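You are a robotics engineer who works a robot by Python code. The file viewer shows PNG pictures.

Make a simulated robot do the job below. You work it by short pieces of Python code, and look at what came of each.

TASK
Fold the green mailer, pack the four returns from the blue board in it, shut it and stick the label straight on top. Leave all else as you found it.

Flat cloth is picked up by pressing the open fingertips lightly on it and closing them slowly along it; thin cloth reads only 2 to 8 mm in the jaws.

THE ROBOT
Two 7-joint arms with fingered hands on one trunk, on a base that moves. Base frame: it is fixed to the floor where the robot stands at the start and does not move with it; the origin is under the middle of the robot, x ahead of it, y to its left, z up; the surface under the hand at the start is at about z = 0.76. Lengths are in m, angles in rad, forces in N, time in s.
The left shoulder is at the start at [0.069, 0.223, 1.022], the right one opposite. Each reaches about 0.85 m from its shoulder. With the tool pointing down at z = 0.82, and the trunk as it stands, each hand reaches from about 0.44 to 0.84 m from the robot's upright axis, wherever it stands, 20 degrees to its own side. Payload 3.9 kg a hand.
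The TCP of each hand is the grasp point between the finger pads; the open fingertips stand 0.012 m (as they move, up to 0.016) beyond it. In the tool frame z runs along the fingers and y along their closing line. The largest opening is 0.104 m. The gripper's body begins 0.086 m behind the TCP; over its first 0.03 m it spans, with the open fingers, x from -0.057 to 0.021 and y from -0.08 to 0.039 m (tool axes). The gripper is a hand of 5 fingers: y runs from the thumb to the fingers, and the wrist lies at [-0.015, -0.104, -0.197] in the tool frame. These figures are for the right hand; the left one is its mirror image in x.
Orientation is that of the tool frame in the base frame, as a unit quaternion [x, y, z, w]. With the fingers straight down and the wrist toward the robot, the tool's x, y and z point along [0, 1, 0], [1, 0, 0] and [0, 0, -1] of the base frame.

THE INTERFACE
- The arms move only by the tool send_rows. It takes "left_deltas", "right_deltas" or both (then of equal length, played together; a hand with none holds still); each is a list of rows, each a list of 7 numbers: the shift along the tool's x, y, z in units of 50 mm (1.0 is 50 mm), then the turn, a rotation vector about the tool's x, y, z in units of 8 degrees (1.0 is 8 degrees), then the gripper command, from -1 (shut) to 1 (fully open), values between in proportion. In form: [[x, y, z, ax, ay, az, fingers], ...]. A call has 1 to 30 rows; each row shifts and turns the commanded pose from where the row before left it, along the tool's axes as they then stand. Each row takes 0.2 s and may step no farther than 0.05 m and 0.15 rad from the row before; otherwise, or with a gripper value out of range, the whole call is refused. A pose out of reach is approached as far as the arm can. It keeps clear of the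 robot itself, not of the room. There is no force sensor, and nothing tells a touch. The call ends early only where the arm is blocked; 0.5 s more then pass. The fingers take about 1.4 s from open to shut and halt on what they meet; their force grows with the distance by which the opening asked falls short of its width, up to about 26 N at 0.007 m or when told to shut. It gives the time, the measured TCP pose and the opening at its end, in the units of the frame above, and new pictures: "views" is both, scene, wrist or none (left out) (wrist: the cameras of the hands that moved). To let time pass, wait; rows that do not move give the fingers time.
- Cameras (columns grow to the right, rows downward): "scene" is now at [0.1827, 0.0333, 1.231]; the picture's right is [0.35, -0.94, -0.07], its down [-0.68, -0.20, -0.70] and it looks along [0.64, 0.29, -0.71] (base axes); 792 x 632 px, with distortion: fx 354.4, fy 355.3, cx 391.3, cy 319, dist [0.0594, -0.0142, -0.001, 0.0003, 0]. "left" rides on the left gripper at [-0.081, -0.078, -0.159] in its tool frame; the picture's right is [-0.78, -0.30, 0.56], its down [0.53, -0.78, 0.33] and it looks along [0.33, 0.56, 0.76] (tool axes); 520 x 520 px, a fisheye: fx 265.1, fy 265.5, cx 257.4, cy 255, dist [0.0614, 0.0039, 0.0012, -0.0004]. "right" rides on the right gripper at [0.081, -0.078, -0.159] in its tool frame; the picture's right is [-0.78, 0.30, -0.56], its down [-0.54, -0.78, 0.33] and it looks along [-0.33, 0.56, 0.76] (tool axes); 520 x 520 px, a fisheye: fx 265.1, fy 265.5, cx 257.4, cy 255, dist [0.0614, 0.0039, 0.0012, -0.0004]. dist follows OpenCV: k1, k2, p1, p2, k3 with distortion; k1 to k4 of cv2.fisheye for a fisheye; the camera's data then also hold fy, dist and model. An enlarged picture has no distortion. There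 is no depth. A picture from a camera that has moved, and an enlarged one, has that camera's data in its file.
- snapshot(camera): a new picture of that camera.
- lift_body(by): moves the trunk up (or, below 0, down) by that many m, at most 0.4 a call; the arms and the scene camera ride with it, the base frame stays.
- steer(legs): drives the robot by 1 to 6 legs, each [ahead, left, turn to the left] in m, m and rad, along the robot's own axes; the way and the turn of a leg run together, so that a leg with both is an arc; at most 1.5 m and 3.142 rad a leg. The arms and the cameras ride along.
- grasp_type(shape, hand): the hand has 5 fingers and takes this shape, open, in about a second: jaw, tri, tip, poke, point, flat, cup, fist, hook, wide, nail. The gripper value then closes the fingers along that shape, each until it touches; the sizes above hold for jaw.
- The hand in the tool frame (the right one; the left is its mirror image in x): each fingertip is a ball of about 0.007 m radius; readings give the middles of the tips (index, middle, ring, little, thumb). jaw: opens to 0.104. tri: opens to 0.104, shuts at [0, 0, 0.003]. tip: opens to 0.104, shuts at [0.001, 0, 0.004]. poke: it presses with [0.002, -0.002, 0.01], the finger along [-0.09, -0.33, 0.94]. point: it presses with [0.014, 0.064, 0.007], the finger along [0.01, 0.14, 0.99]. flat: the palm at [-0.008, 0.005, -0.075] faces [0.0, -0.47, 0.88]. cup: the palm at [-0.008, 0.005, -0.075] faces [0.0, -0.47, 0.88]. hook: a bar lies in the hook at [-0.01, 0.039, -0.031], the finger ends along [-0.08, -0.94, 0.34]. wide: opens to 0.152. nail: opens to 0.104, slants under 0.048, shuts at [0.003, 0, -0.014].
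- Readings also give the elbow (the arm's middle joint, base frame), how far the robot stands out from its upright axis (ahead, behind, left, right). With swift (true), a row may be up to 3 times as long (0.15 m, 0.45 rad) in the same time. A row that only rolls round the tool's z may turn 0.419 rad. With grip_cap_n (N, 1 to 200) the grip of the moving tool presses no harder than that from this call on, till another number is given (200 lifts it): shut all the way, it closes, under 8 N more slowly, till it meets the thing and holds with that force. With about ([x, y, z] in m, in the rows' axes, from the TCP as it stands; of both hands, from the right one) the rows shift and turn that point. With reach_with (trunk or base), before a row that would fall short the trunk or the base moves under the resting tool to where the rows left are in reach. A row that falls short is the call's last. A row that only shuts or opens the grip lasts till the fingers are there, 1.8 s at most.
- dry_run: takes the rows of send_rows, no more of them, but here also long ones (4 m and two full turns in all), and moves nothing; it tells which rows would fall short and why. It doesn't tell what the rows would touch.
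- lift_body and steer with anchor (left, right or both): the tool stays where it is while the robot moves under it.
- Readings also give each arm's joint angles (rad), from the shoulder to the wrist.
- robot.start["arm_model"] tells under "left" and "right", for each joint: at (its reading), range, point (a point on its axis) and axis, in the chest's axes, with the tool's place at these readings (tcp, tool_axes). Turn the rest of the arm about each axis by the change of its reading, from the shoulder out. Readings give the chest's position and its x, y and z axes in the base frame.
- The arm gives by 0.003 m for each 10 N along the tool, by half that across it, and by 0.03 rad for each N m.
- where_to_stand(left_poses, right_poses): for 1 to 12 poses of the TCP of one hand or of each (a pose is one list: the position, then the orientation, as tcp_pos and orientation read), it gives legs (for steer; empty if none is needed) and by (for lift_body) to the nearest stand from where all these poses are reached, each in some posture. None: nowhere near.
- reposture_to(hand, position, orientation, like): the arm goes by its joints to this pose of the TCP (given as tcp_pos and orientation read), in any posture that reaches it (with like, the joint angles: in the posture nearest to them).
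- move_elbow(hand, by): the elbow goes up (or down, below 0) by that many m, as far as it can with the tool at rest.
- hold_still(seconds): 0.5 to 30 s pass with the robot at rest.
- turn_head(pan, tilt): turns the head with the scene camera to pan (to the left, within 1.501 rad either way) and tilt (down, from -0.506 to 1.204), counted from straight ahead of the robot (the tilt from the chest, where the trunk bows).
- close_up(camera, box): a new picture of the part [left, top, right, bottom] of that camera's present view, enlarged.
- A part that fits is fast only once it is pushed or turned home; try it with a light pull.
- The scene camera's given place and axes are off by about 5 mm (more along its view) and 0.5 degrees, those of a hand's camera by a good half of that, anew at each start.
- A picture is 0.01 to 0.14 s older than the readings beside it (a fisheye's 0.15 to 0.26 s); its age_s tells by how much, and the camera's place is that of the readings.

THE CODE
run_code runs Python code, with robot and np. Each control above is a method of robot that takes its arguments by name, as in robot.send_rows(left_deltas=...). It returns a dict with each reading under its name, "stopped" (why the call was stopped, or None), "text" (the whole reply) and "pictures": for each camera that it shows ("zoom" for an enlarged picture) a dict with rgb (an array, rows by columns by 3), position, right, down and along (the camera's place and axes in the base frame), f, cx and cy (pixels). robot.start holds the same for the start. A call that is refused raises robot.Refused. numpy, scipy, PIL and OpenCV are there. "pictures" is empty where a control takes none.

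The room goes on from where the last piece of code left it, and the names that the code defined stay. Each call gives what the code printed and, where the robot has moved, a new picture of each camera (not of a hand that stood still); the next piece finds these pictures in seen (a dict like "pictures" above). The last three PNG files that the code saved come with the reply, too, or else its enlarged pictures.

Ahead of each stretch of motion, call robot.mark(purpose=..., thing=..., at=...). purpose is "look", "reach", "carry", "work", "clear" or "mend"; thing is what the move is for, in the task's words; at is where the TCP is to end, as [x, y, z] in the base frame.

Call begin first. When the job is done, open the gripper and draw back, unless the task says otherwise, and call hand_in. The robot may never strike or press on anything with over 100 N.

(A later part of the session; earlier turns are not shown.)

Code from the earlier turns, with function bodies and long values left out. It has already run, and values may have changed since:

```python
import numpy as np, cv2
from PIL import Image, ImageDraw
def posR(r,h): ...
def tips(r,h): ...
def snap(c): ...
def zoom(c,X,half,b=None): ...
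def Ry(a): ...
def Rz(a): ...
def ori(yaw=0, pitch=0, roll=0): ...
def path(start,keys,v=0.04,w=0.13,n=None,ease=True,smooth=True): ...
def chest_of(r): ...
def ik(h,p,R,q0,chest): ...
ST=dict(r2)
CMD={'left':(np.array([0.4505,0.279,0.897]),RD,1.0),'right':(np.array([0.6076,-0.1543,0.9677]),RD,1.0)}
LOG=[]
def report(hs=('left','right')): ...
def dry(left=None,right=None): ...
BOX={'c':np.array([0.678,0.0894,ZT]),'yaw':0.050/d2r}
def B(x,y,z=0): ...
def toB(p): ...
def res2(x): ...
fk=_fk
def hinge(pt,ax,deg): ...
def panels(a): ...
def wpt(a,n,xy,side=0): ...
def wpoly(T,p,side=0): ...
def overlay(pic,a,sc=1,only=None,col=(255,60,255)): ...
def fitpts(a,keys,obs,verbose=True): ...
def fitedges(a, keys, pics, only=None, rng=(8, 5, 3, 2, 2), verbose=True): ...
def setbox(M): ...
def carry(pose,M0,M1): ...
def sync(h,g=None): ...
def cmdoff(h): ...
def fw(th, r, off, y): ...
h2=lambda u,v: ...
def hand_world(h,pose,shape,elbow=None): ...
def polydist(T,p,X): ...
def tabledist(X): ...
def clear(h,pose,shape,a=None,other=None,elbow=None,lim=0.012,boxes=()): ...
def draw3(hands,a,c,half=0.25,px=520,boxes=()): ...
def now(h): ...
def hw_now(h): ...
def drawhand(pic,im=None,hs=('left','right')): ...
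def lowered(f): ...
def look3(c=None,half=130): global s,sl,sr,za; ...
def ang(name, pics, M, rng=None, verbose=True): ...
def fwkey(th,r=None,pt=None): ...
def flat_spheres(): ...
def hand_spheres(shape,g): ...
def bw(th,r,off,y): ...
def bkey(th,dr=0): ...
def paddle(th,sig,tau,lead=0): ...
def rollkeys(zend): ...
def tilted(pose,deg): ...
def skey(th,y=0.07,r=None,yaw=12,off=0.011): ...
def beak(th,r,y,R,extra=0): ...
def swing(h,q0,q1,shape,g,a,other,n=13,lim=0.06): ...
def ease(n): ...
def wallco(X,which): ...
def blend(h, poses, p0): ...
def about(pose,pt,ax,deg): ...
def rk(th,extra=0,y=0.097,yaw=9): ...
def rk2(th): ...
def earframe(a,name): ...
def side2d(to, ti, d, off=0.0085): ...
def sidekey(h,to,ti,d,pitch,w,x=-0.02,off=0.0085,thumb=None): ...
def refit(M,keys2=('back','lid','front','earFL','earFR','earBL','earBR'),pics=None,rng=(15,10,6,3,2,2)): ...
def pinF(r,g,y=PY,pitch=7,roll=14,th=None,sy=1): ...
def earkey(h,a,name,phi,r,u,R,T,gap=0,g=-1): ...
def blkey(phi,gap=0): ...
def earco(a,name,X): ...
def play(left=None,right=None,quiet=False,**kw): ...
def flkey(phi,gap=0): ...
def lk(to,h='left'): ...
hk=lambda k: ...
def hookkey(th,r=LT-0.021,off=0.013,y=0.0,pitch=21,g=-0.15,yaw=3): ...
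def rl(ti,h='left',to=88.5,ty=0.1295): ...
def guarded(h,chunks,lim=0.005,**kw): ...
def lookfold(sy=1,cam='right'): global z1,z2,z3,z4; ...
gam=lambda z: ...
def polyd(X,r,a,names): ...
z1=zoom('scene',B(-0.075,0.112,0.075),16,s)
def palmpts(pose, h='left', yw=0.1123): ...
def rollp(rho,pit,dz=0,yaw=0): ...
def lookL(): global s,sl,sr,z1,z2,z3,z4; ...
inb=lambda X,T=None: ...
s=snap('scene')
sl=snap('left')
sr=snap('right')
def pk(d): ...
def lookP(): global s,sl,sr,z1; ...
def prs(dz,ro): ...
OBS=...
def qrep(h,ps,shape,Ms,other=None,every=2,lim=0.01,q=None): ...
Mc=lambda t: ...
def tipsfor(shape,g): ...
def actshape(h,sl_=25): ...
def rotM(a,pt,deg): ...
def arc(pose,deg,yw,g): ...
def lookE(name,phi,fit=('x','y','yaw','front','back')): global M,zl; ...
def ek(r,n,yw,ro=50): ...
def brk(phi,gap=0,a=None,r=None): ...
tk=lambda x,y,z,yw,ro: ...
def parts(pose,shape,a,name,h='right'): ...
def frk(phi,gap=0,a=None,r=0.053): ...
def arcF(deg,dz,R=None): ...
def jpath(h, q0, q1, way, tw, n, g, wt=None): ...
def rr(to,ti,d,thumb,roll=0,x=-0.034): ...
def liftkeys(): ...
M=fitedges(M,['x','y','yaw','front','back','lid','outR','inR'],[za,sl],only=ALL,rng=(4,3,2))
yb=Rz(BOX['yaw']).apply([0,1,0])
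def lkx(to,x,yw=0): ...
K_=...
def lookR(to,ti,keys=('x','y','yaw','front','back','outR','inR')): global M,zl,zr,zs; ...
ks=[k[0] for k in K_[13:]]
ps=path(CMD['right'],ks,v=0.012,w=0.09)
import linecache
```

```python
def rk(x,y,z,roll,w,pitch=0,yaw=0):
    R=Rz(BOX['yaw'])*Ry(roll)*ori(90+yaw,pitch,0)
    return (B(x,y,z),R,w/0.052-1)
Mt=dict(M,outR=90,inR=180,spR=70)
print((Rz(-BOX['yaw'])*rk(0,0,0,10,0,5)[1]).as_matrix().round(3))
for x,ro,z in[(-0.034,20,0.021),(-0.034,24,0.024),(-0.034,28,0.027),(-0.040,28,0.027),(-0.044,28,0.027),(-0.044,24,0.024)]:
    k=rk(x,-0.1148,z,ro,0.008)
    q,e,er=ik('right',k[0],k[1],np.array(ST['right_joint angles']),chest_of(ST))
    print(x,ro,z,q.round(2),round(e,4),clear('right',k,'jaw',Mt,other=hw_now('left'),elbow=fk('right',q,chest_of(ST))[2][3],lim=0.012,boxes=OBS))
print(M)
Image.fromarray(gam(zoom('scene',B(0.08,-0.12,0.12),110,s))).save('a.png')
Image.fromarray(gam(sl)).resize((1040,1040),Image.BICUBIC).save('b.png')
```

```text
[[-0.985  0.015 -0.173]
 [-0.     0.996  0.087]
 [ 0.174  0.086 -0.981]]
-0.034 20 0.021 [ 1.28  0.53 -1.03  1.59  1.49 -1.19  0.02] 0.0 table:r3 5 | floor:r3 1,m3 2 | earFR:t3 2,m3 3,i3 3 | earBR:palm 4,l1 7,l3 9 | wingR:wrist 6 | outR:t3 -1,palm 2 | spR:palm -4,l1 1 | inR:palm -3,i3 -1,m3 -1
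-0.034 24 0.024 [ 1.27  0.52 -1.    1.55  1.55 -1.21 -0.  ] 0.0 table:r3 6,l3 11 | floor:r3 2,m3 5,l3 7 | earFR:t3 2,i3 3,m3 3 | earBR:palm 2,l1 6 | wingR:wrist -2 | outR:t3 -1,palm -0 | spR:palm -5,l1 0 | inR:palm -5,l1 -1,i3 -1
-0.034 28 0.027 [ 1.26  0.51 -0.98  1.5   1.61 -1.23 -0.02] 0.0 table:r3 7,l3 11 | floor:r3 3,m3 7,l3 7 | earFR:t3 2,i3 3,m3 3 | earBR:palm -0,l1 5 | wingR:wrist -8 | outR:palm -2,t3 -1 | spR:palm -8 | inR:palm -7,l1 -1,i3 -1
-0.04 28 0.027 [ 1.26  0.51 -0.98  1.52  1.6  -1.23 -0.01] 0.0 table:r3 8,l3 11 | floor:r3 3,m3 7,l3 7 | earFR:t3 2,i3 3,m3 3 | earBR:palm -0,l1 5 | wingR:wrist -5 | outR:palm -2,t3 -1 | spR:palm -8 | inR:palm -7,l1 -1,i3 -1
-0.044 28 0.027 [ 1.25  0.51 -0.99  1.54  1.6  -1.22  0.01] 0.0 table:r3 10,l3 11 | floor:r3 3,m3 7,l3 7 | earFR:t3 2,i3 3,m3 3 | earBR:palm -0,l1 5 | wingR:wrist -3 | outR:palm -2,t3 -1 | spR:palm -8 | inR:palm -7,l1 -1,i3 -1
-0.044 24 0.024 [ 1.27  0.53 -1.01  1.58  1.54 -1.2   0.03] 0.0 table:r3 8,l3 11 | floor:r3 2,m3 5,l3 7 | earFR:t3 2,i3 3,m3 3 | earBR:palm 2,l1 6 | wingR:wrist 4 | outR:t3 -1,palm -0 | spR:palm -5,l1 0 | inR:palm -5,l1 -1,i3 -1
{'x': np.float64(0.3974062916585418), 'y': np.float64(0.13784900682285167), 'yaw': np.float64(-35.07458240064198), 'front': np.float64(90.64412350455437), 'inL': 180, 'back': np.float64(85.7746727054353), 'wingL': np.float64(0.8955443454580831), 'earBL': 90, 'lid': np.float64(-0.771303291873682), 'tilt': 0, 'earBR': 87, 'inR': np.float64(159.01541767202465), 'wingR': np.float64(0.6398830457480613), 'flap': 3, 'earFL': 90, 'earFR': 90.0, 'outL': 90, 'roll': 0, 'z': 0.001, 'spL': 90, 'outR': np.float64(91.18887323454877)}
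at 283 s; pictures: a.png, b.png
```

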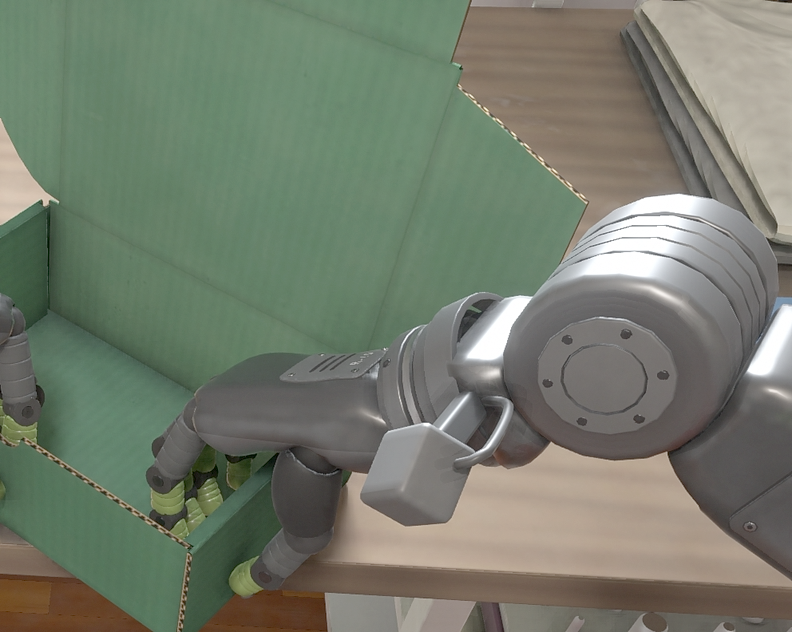

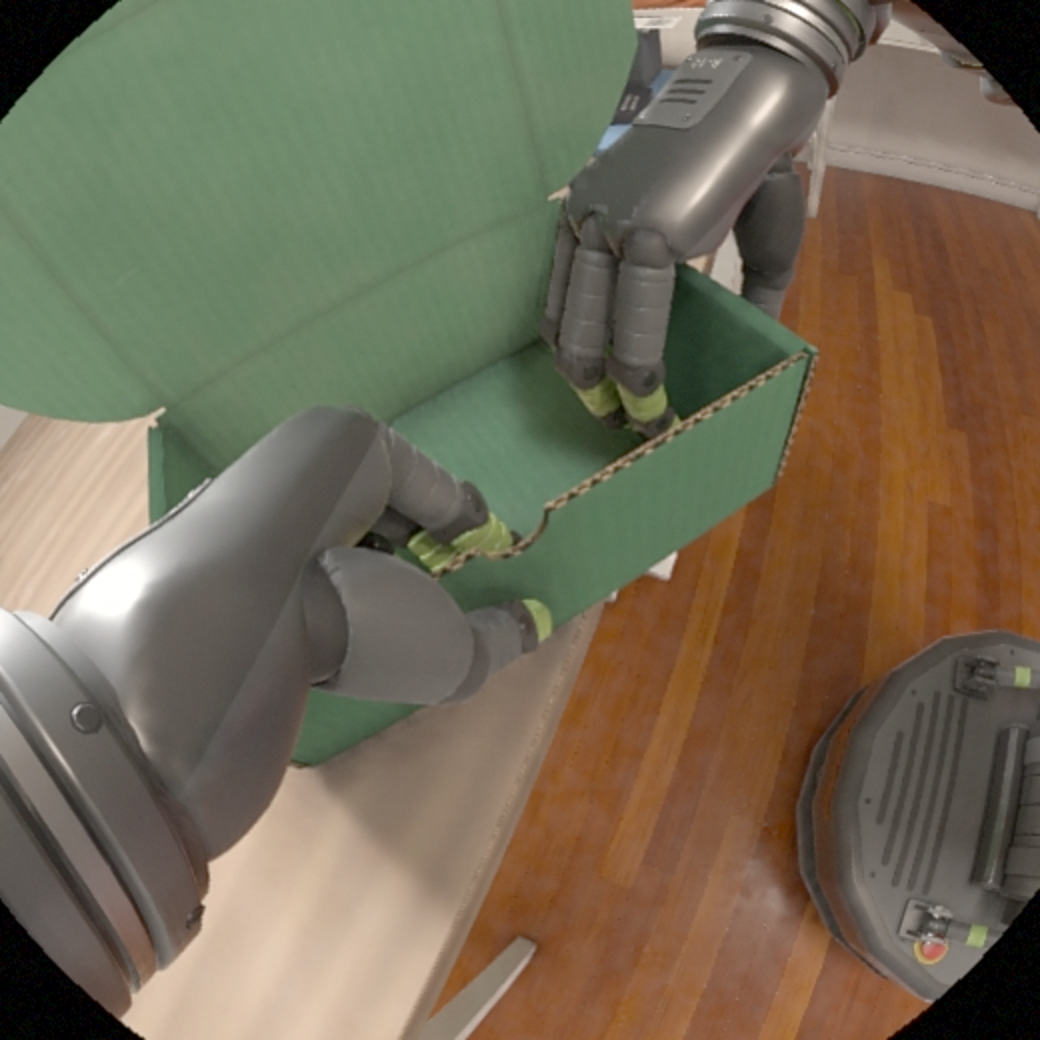

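```python
k1=rk(-0.035,-0.1100,0.028,18,0.019,2.5);k2=rk(-0.038,-0.1145,0.031,26,0.009,0);k3=(k2[0],k2[1],-1)
robot.mark(purpose='work',thing='green mailer, right inner wall',at=[float(v) for v in k3[0]])
ps=path(CMD['right'],[k1,k2],v=0.01,w=0.055)+[k3,k3]
print(len(ps));dry(right=ps)
guarded('right',[ps],0.005,grip_cap_n=8)
report();print(toB(tips(ST,'right')))
def lookQ():
    global s,sl,sr,z1
    s=snap('scene');sl=snap('left');sr=snap('right')
    Image.fromarray(gam(zoom('scene',B(-0.055,-0.112,0.06),30,s))).resize((1188,948),Image.BICUBIC).save('a.png')
    z1=zoom('left',B(-0.065,-0.112,0.078),20,sl);z2=zoom('right',B(-0.068,-0.114,0.08),30,sr)
    Image.fromarray(np.hstack([cv2.resize(gam(z),(800,800),interpolation=cv2.INTER_CUBIC) for z in(z1,z2)])).save('b.png')
    Image.fromarray(gam(zoom('left',B(0.0,-0.112,0.04),70,sl))).resize((900,900),Image.BICUBIC).save('c.png')
    m=(Rz(-BOX['yaw'])*posR(ST,'right')[1]).as_matrix();print('roll %.1f pitch %.1f'%(np.degrees(np.arcsin(m[2,0])),np.degrees(np.arcsin(m[2,1]))),'TCP',toB(posR(ST,'right')[0]))
lookQ()
```

```text
9
every row is in reach
right fingertips at the last pose, as now bent (base frame): [[0.307, 0.088, 0.79], [0.32, 0.08, 0.782], [0.335, 0.074, 0.778], [0.348, 0.059, 0.782], [0.289, 0.053, 0.788]]
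0 err mm (box) [-0.7  3.4 -0.9] w 0.0258 cmd w 0.0000
left pos [0.3413 0.1902 0.795 ] err mm [ 1.  -0.6  6.5] rot err deg [-0.4 -0.2 -0.6] w 0.0 jaw q [2.103, 0.637, -2.255, 1.513, -0.508, 0.585, 2.655] elbow [0.113, 0.4929, 1.0984]
right pos [0.3019 0.0692 0.7901] err mm [ 1.4  3.2 -0.9] rot err deg [ 0.1 -0.2  0. ] w 0.0258 jaw q [1.283, 0.522, -1.007, 1.545, 1.587, -1.208, 0.01] elbow [0.109, -0.2842, 0.8933]
[[-0.0459 -0.0919  0.0293]
 [-0.0298 -0.0888  0.0213]
 [-0.0146 -0.0864  0.0185]
 [ 0.0057 -0.091   0.0227]
 [-0.039  -0.1277  0.0282]]
roll 25.9 pitch 0.2 TCP [-0.0387 -0.1111  0.0301]
at 285 s; pictures: scene, right, a.png, b.png, c.png
```

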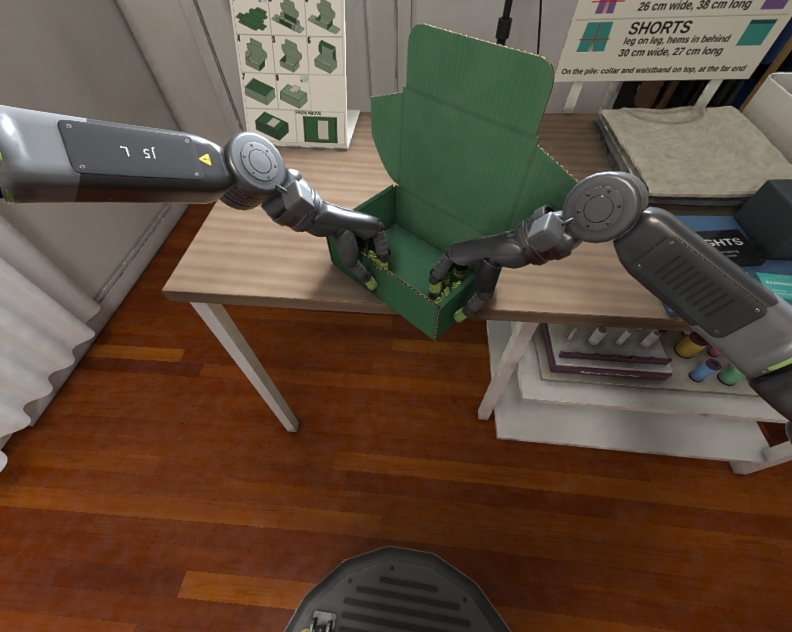

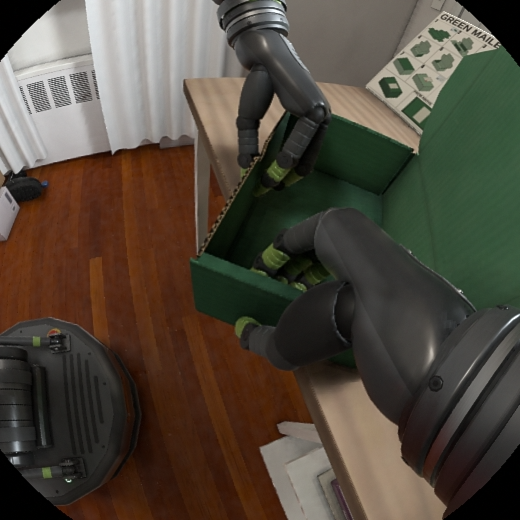

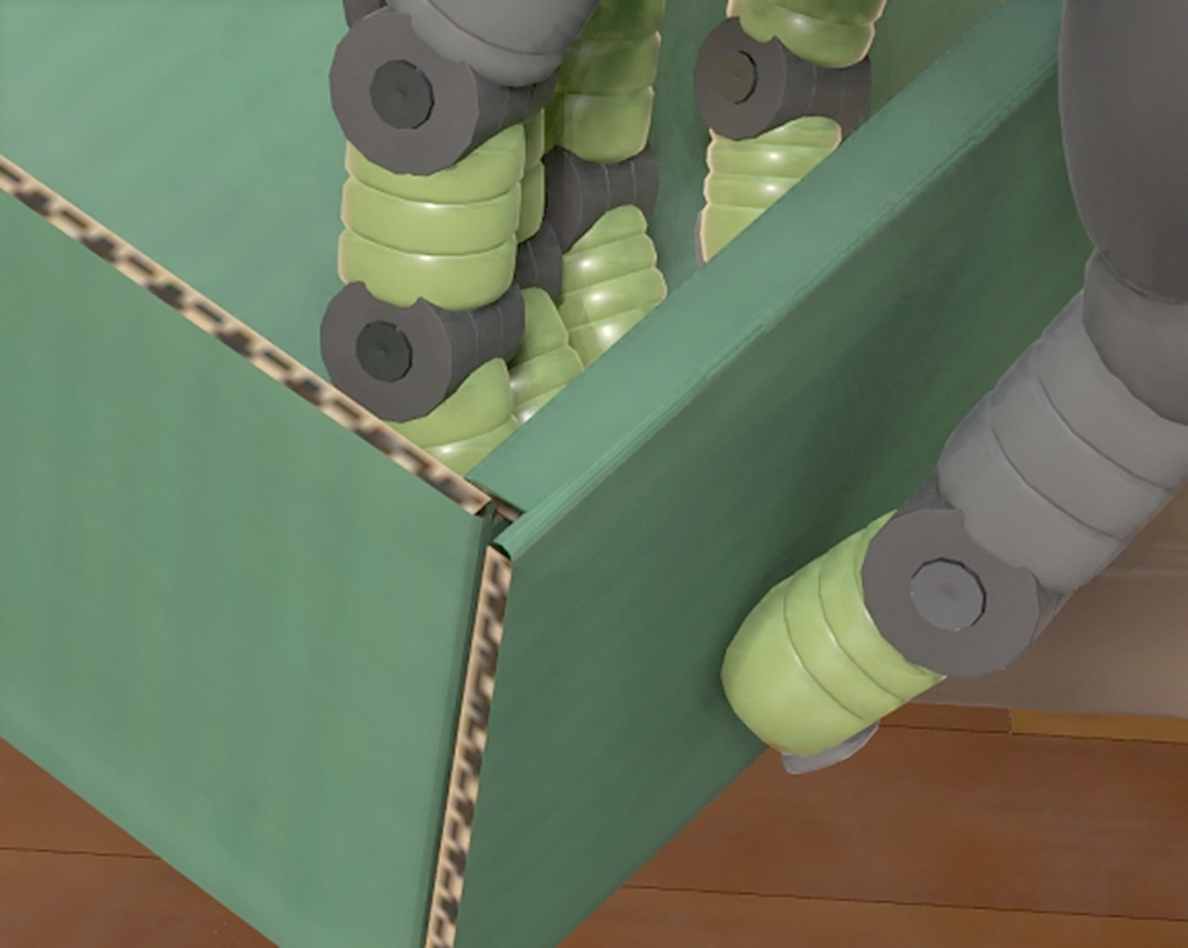

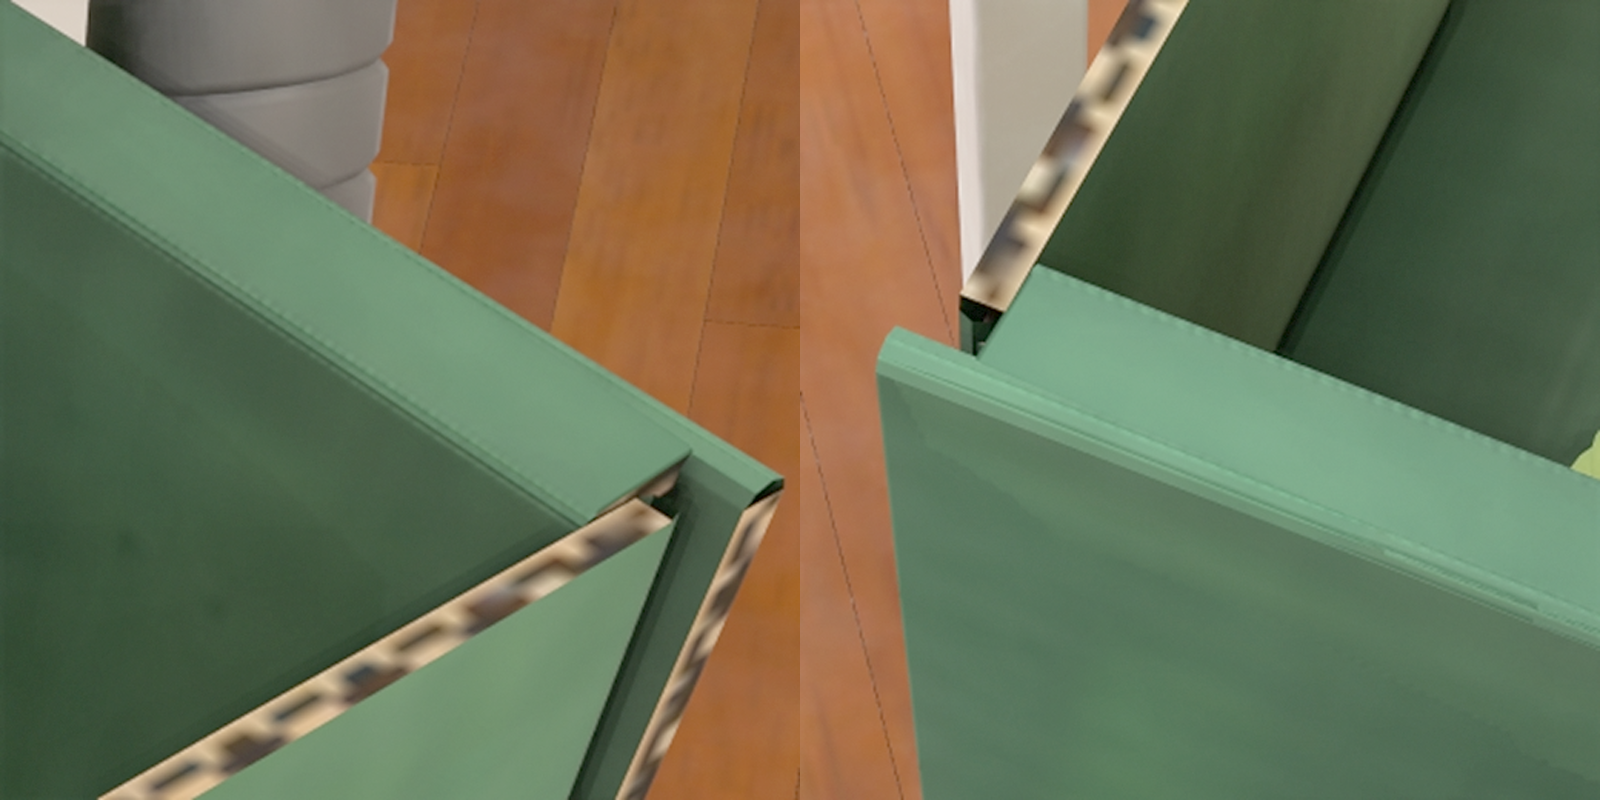

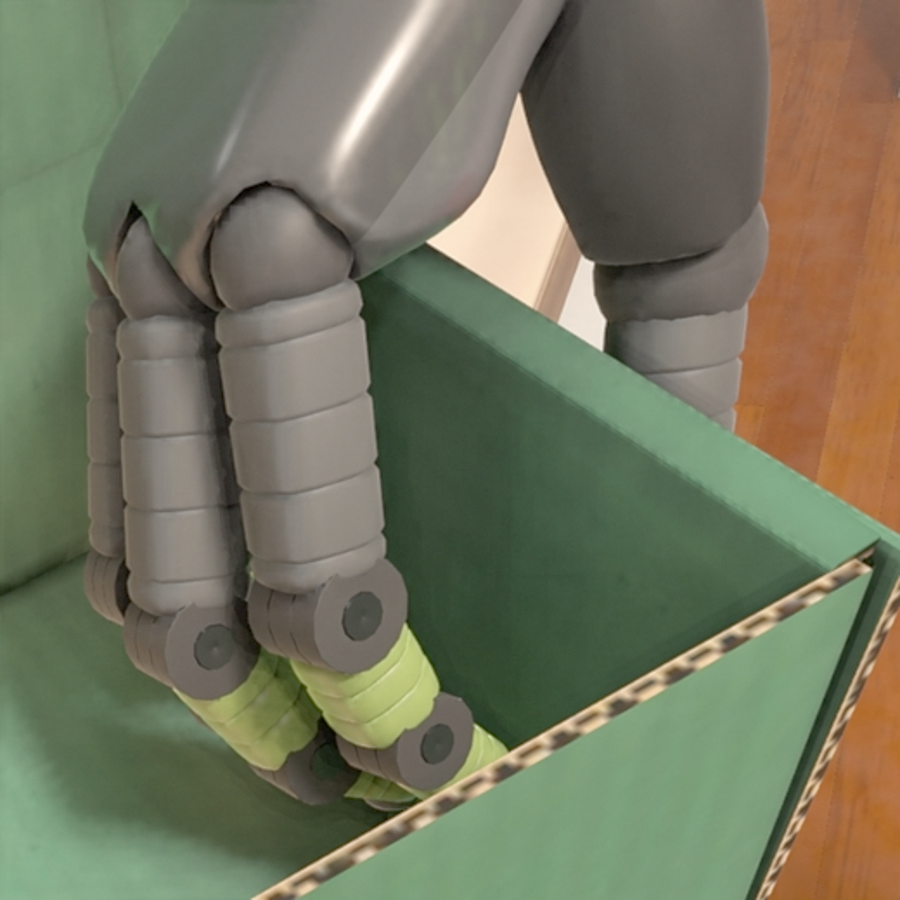

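```python
k3=(CMD['right'][0]+yb*0,CMD['right'][1],-1)
guarded('right',[[k3]*5],0.006,grip_cap_n=200)
report(['right']);print(toB(tips(ST,'right')))
lookQ()
```

```text
0 err mm (box) [-0.6 -0.6 -0.8] w 0.0101 cmd w 0.0000
right pos [0.2997 0.0658 0.7902] err mm [-0.8 -0.2 -0.8] rot err deg [-0.4  0.3  0.4] w 0.0101 jaw q [1.285, 0.525, -1.009, 1.546, 1.588, -1.22, 0.01] elbow [0.1106, -0.2816, 0.8909]
[[-0.0456 -0.1057  0.0294]
 [-0.0303 -0.1054  0.0236]
 [-0.0141 -0.1017  0.0195]
 [ 0.0042 -0.102   0.0232]
 [-0.0391 -0.1239  0.0297]]
roll 26.0 pitch -0.5 TCP [-0.0386 -0.1151  0.0302]
at 287 s; pictures: scene, right, a.png, b.png, c.png
```

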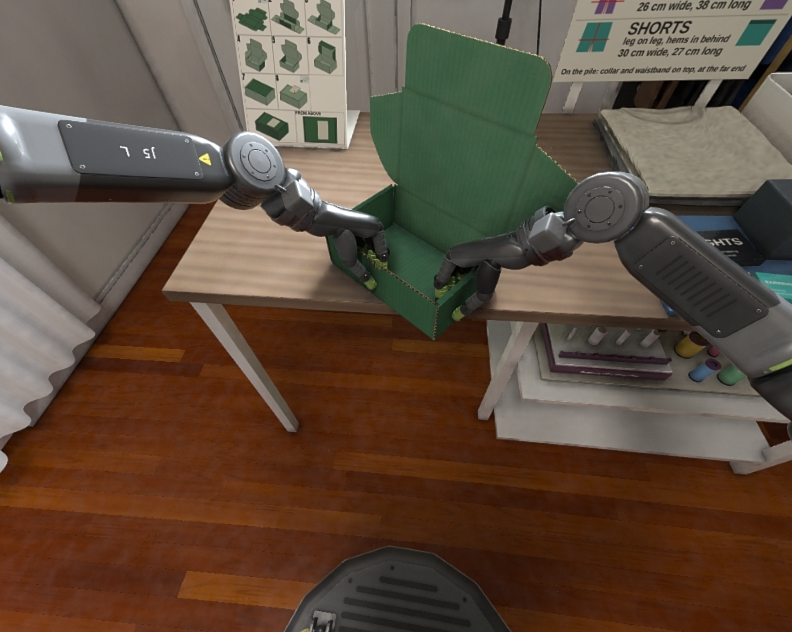

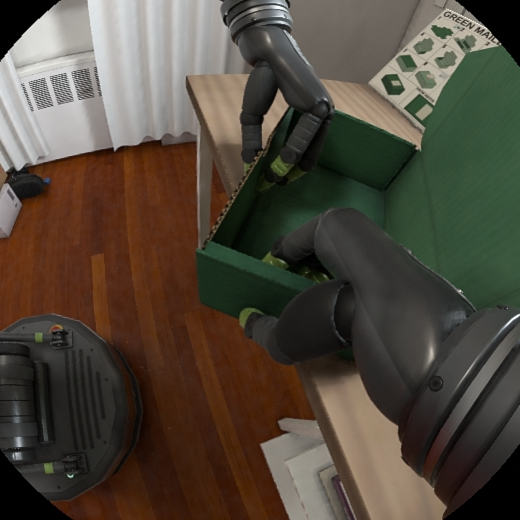

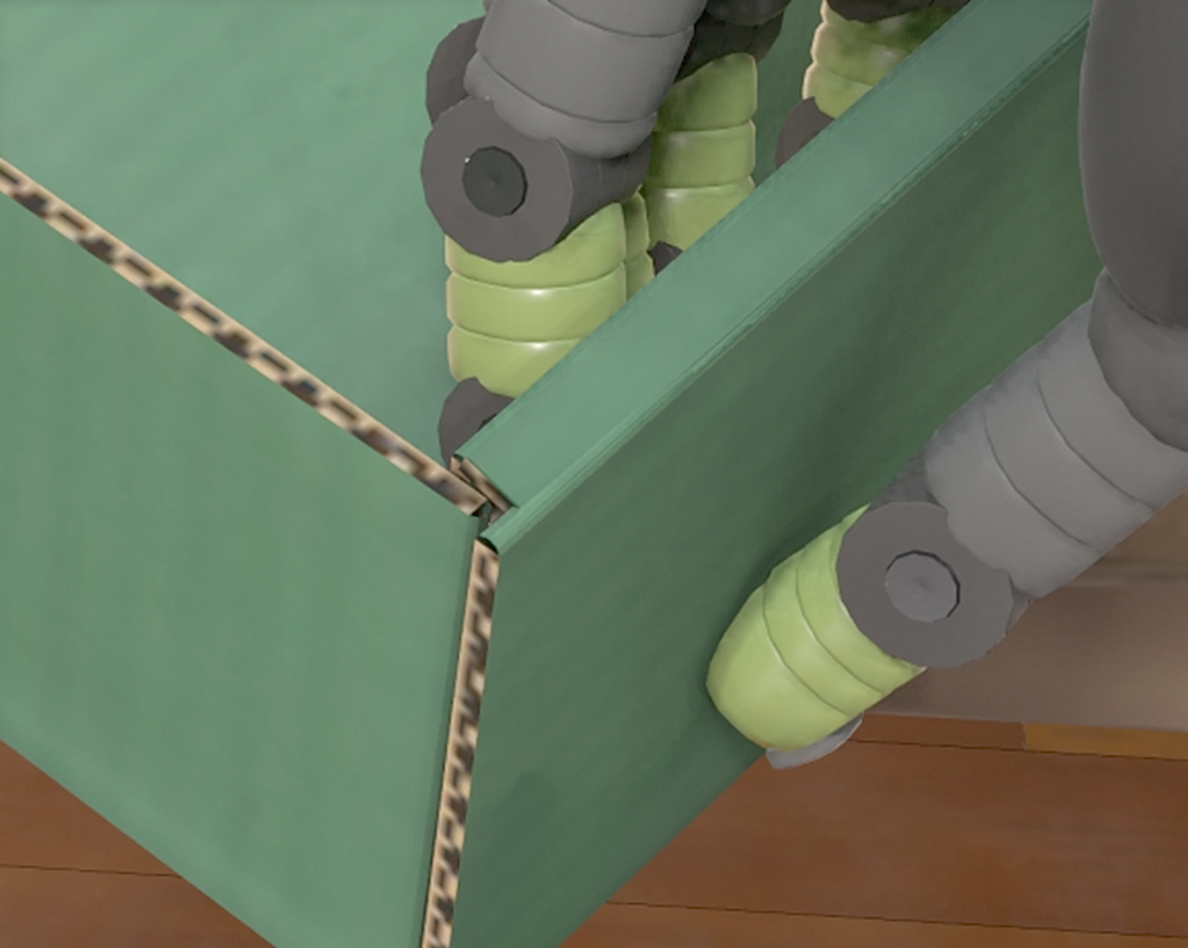

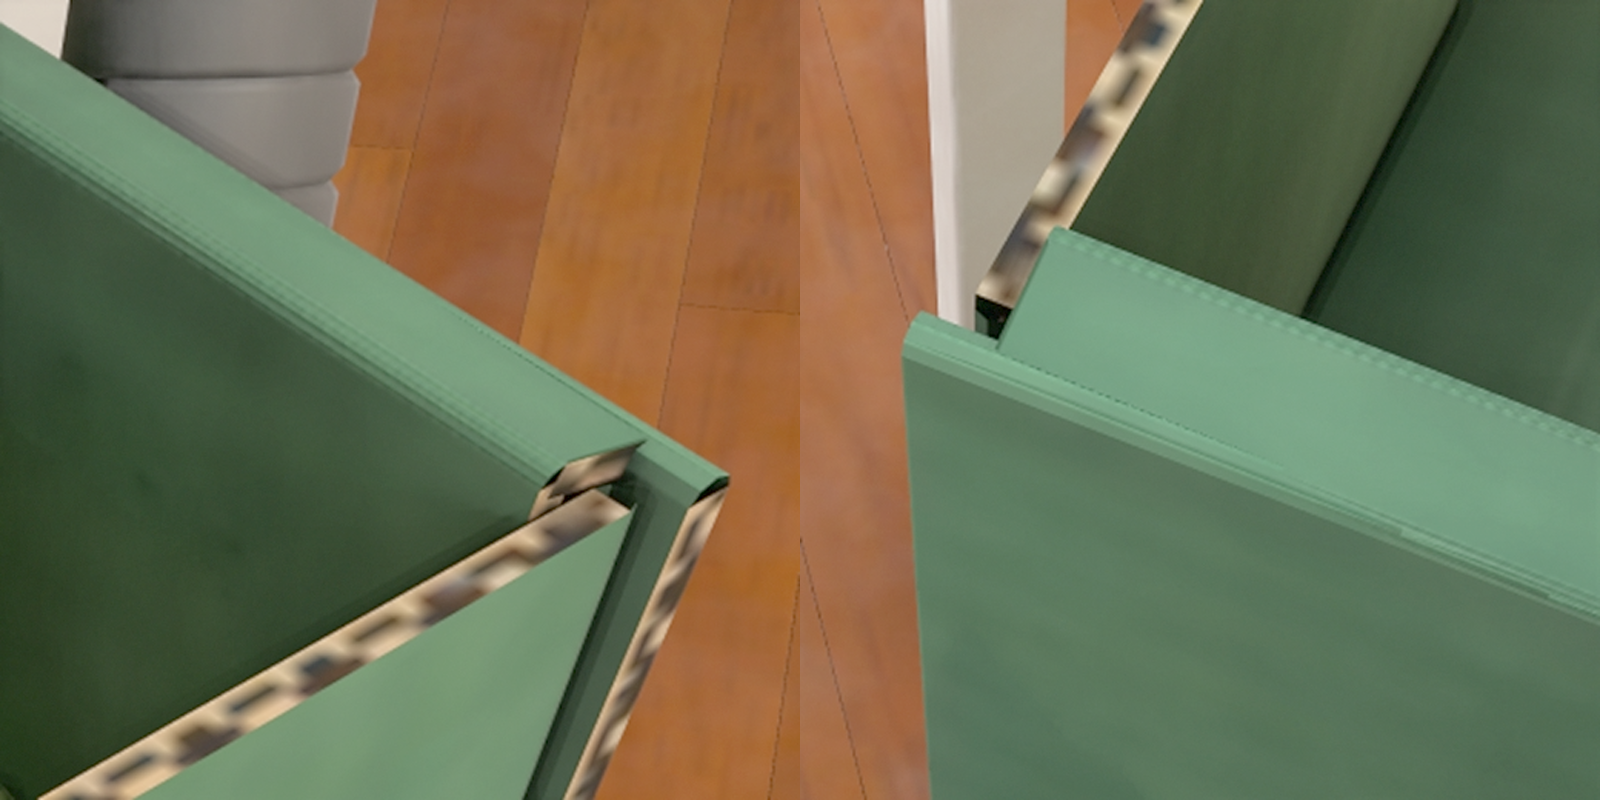

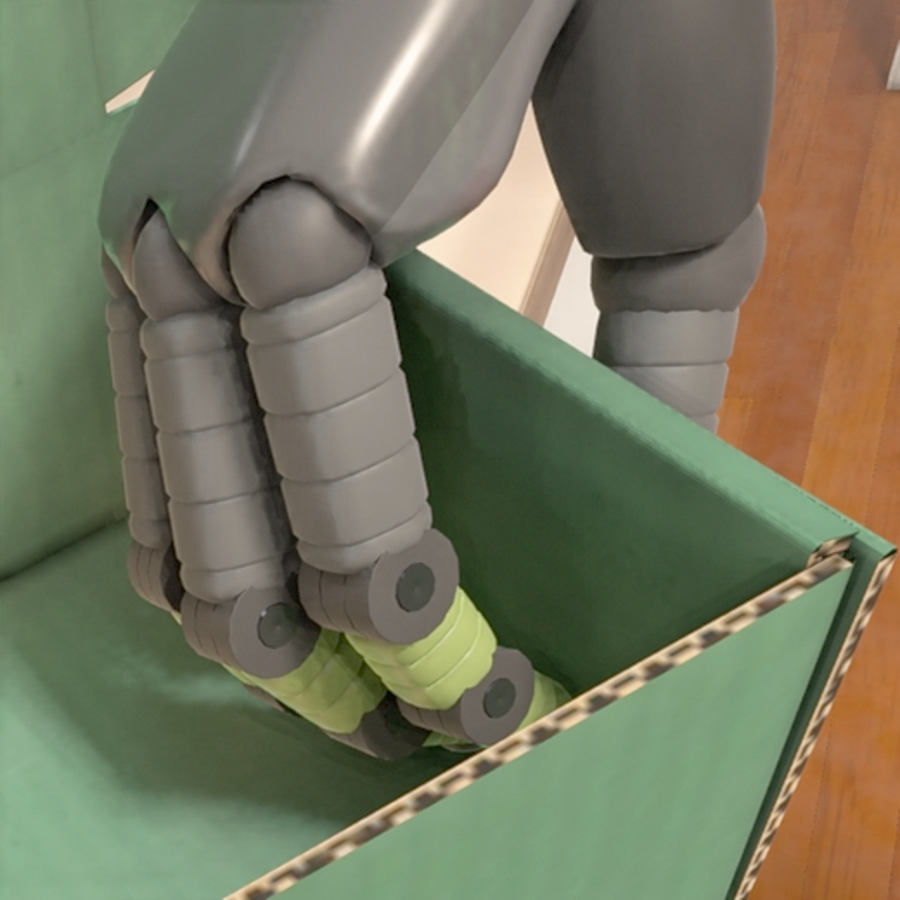

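```python
kA=rk(-0.0395,-0.1155,0.0195,27.5,0,0);kB=rk(-0.0405,-0.116,0.0145,29.5,0,0)
robot.mark(purpose='work',thing='top of the right inner wall of the mailer',at=[float(v) for v in B(-0.038,-0.115,0.024)])
c=CMD['right']
guarded('right',[[c]+path(c,[kA],v=0.003,w=0.03)],0.012,grip_cap_n=6)
report();print(toB(tips(ST,'right')))
lookQ()
```

```text
0 err mm (box) [0.4 0.8 6.8] w 0.0122 cmd w 0.0000
left pos [0.3412 0.1921 0.7947] err mm [0.9 1.3 6.2] rot err deg [-0.3 -0.4 -0.4] w 0.0 jaw q [2.098, 0.635, -2.253, 1.503, -0.508, 0.588, 2.649] elbow [0.1152, 0.497, 1.0969]
right pos [0.2995 0.0665 0.7863] err mm [0.8 0.5 6.8] rot err deg [-0.6 -1.4  0.1] w 0.0122 jaw q [1.272, 0.522, -1.005, 1.539, 1.588, -1.206, -0.005] elbow [0.1111, -0.2818, 0.8888]
[[-0.0459 -0.1042  0.0262]
 [-0.0296 -0.1037  0.0189]
 [-0.0152 -0.1027  0.0145]
 [ 0.0039 -0.1026  0.0187]
 [-0.0414 -0.1265  0.0233]]
roll 26.0 pitch 0.3 TCP [-0.0391 -0.1147  0.0263]
at 289 s; pictures: scene, right, a.png, b.png, c.png
```

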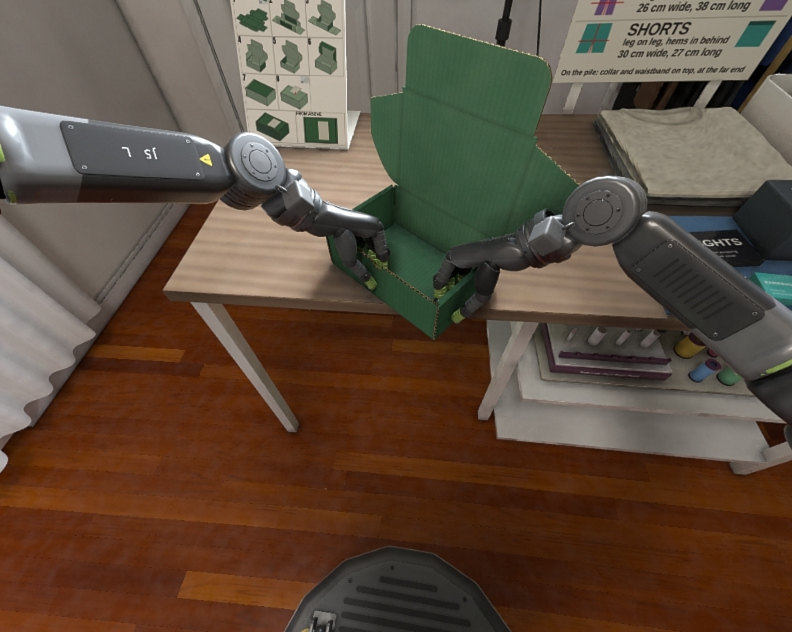

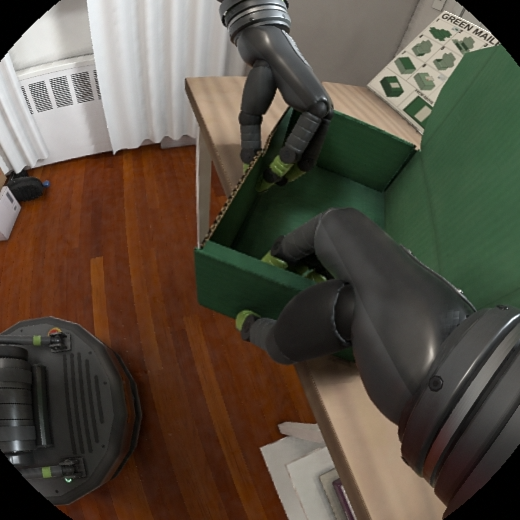

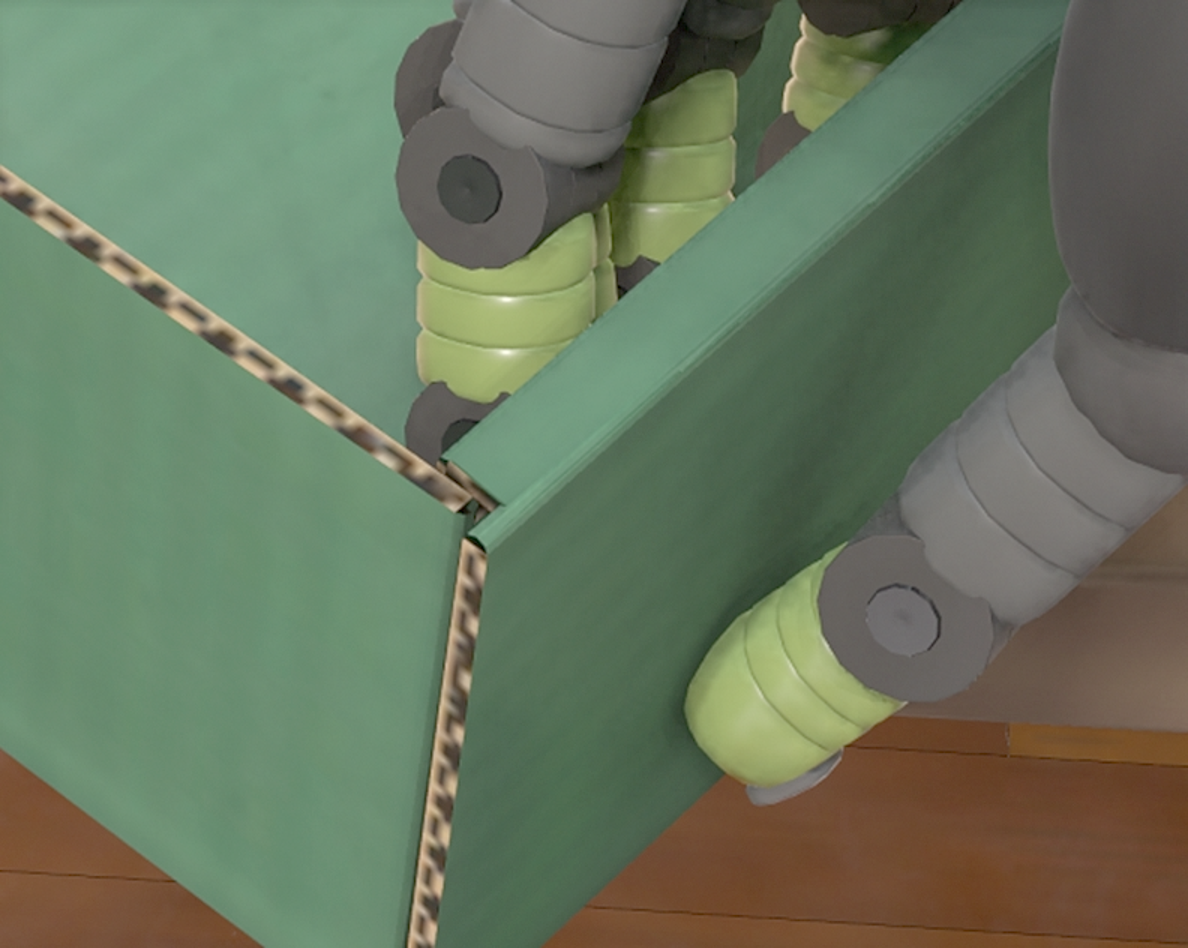

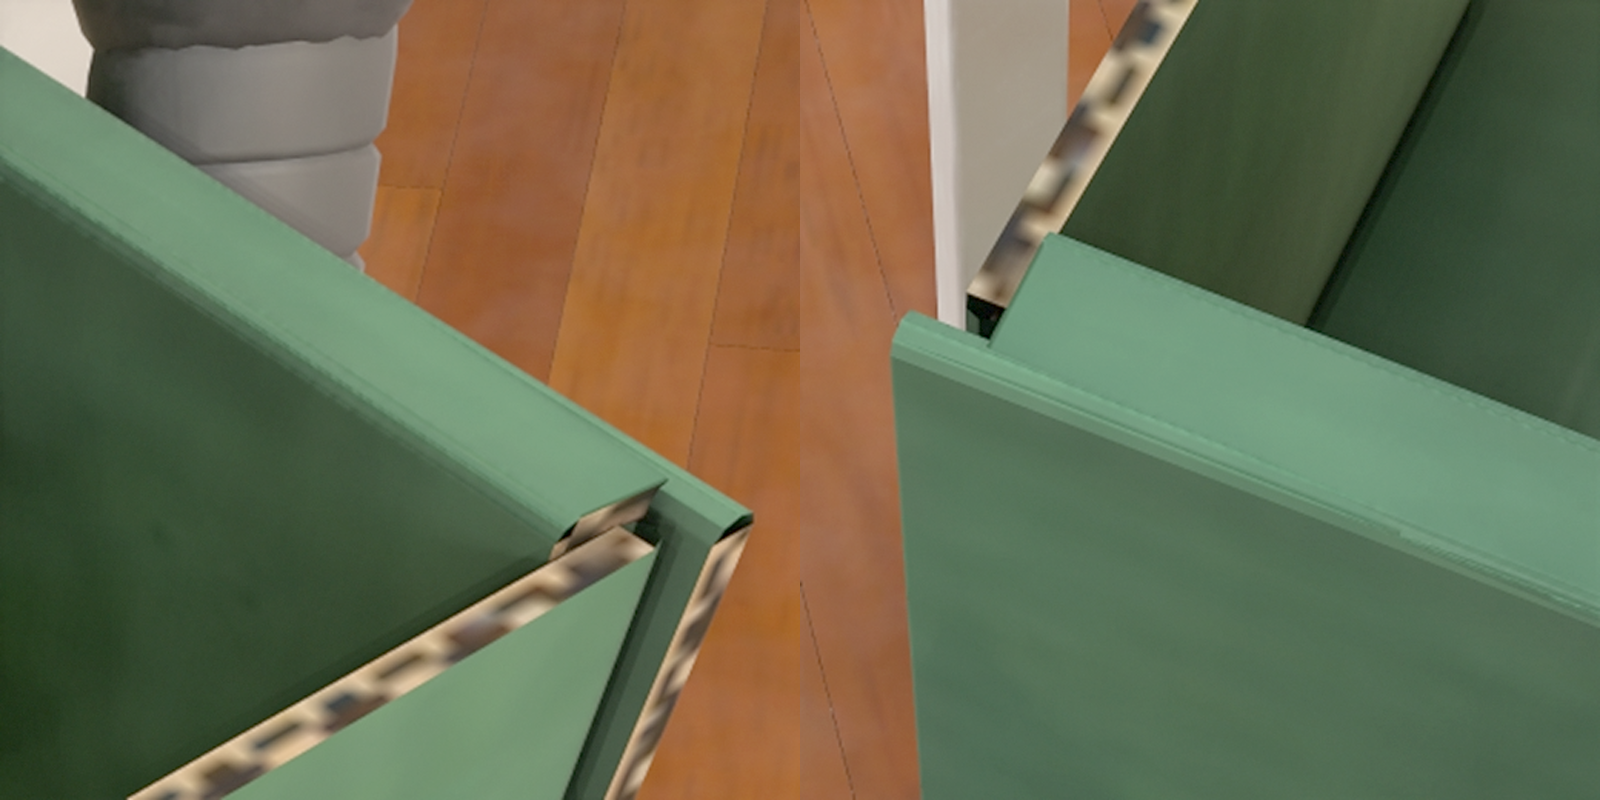

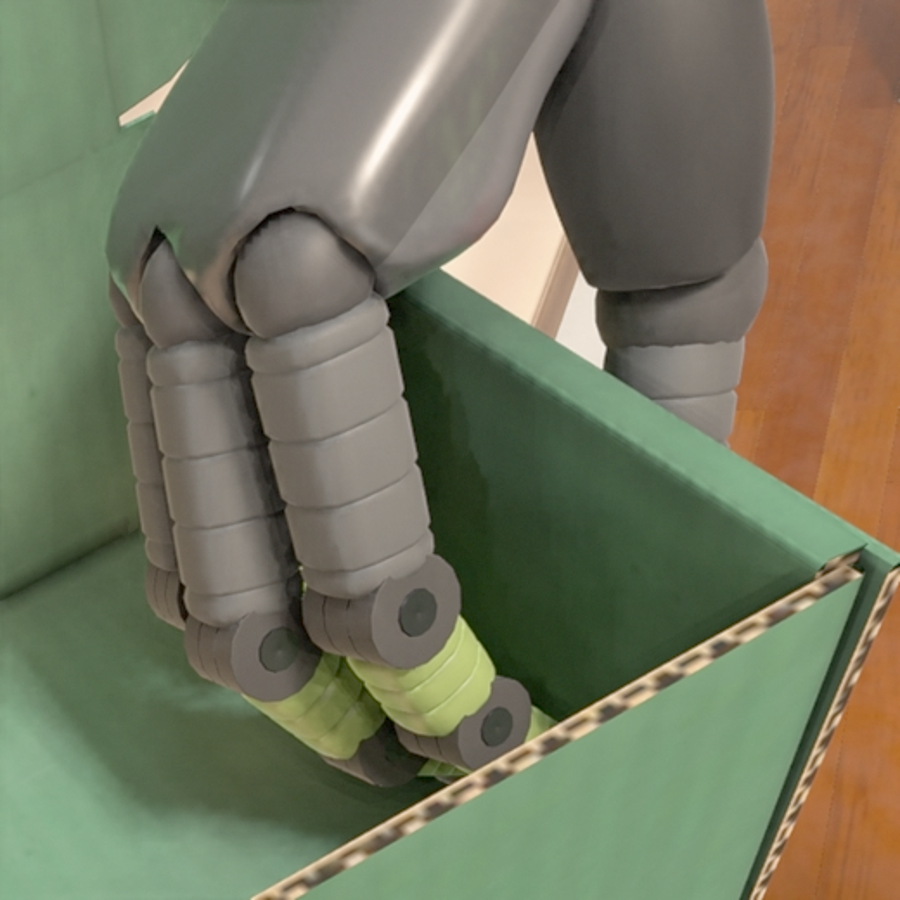

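```python
for i in range(52,63):
    r=LOG[i];F=np.array(r['left_fingertips']);print(i,r['left_grip_width'],(F[:4,1]-F[4,1]).round(4),F[4])
for r in LOG[-3:]:
    F=np.array(r['right_fingertips']);print(r['right_grip_width'],(F[:4,1]-F[4,1]).round(4),F[4])
z2=zoom('left',B(-0.02,-0.108,0.01),30,sl);Image.fromarray(gam(z2)).resize((900,900),Image.BICUBIC).save('a.png')
z2=zoom('left',B(0.05,-0.108,0.01),30,sl);Image.fromarray(gam(z2)).resize((900,900),Image.BICUBIC).save('b.png')
z2=zoom('right',B(-0.05,-0.115,0.01),50,sr);Image.fromarray(gam(z2)).resize((900,900),Image.BICUBIC).save('c.png')
```

```text
52 0.0161 [0.0194 0.0195 0.0179 0.0194] [-0.0006 -0.0053 -0.0001]
53 0.0104 [0.0206 0.0211 0.0211 0.0194] [ 0.0006 -0.0085  0.0027]
54 0.0098 [0.0193 0.0197 0.0214 0.0188] [ 0.0009 -0.0086  0.0021]
55 0.0082 [0.0206 0.0229 0.0227 0.0213] [ 0.001  -0.0099  0.0031]
56 0.0073 [0.0206 0.021  0.0212 0.0213] [ 0.001  -0.0099  0.0031]
57 0.0059 [0.0189 0.0191 0.0191 0.0176] [ 0.001  -0.008   0.0025]
58 0.0053 [0.0182 0.0189 0.019  0.0166] [-0.001  -0.008   0.0022]
59 0.0051 [0.0186 0.0187 0.0185 0.0169] [ 0.0006 -0.0078  0.0025]
60 0.0045 [0.0211 0.0208 0.0211 0.0188] [ 0.003  -0.0104  0.0037]
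61 0.0046 [0.0206 0.0203 0.0215 0.0183] [ 0.0015 -0.0099  0.0032]
62 0.0045 [0.0206 0.0203 0.0215 0.0183] [ 0.0015 -0.0099  0.0032]
0.0258 [0.0358 0.0388 0.0412 0.0366] [-0.0006 -0.0166  0.0018]
0.0101 [0.0183 0.0185 0.0221 0.0216] [ 0.0003 -0.0088  0.0008]
0.0122 [0.0224 0.0228 0.0237 0.0238] [ 0.0008 -0.0119  0.0037]
at 289 s; pictures: a.png, b.png, c.png
```

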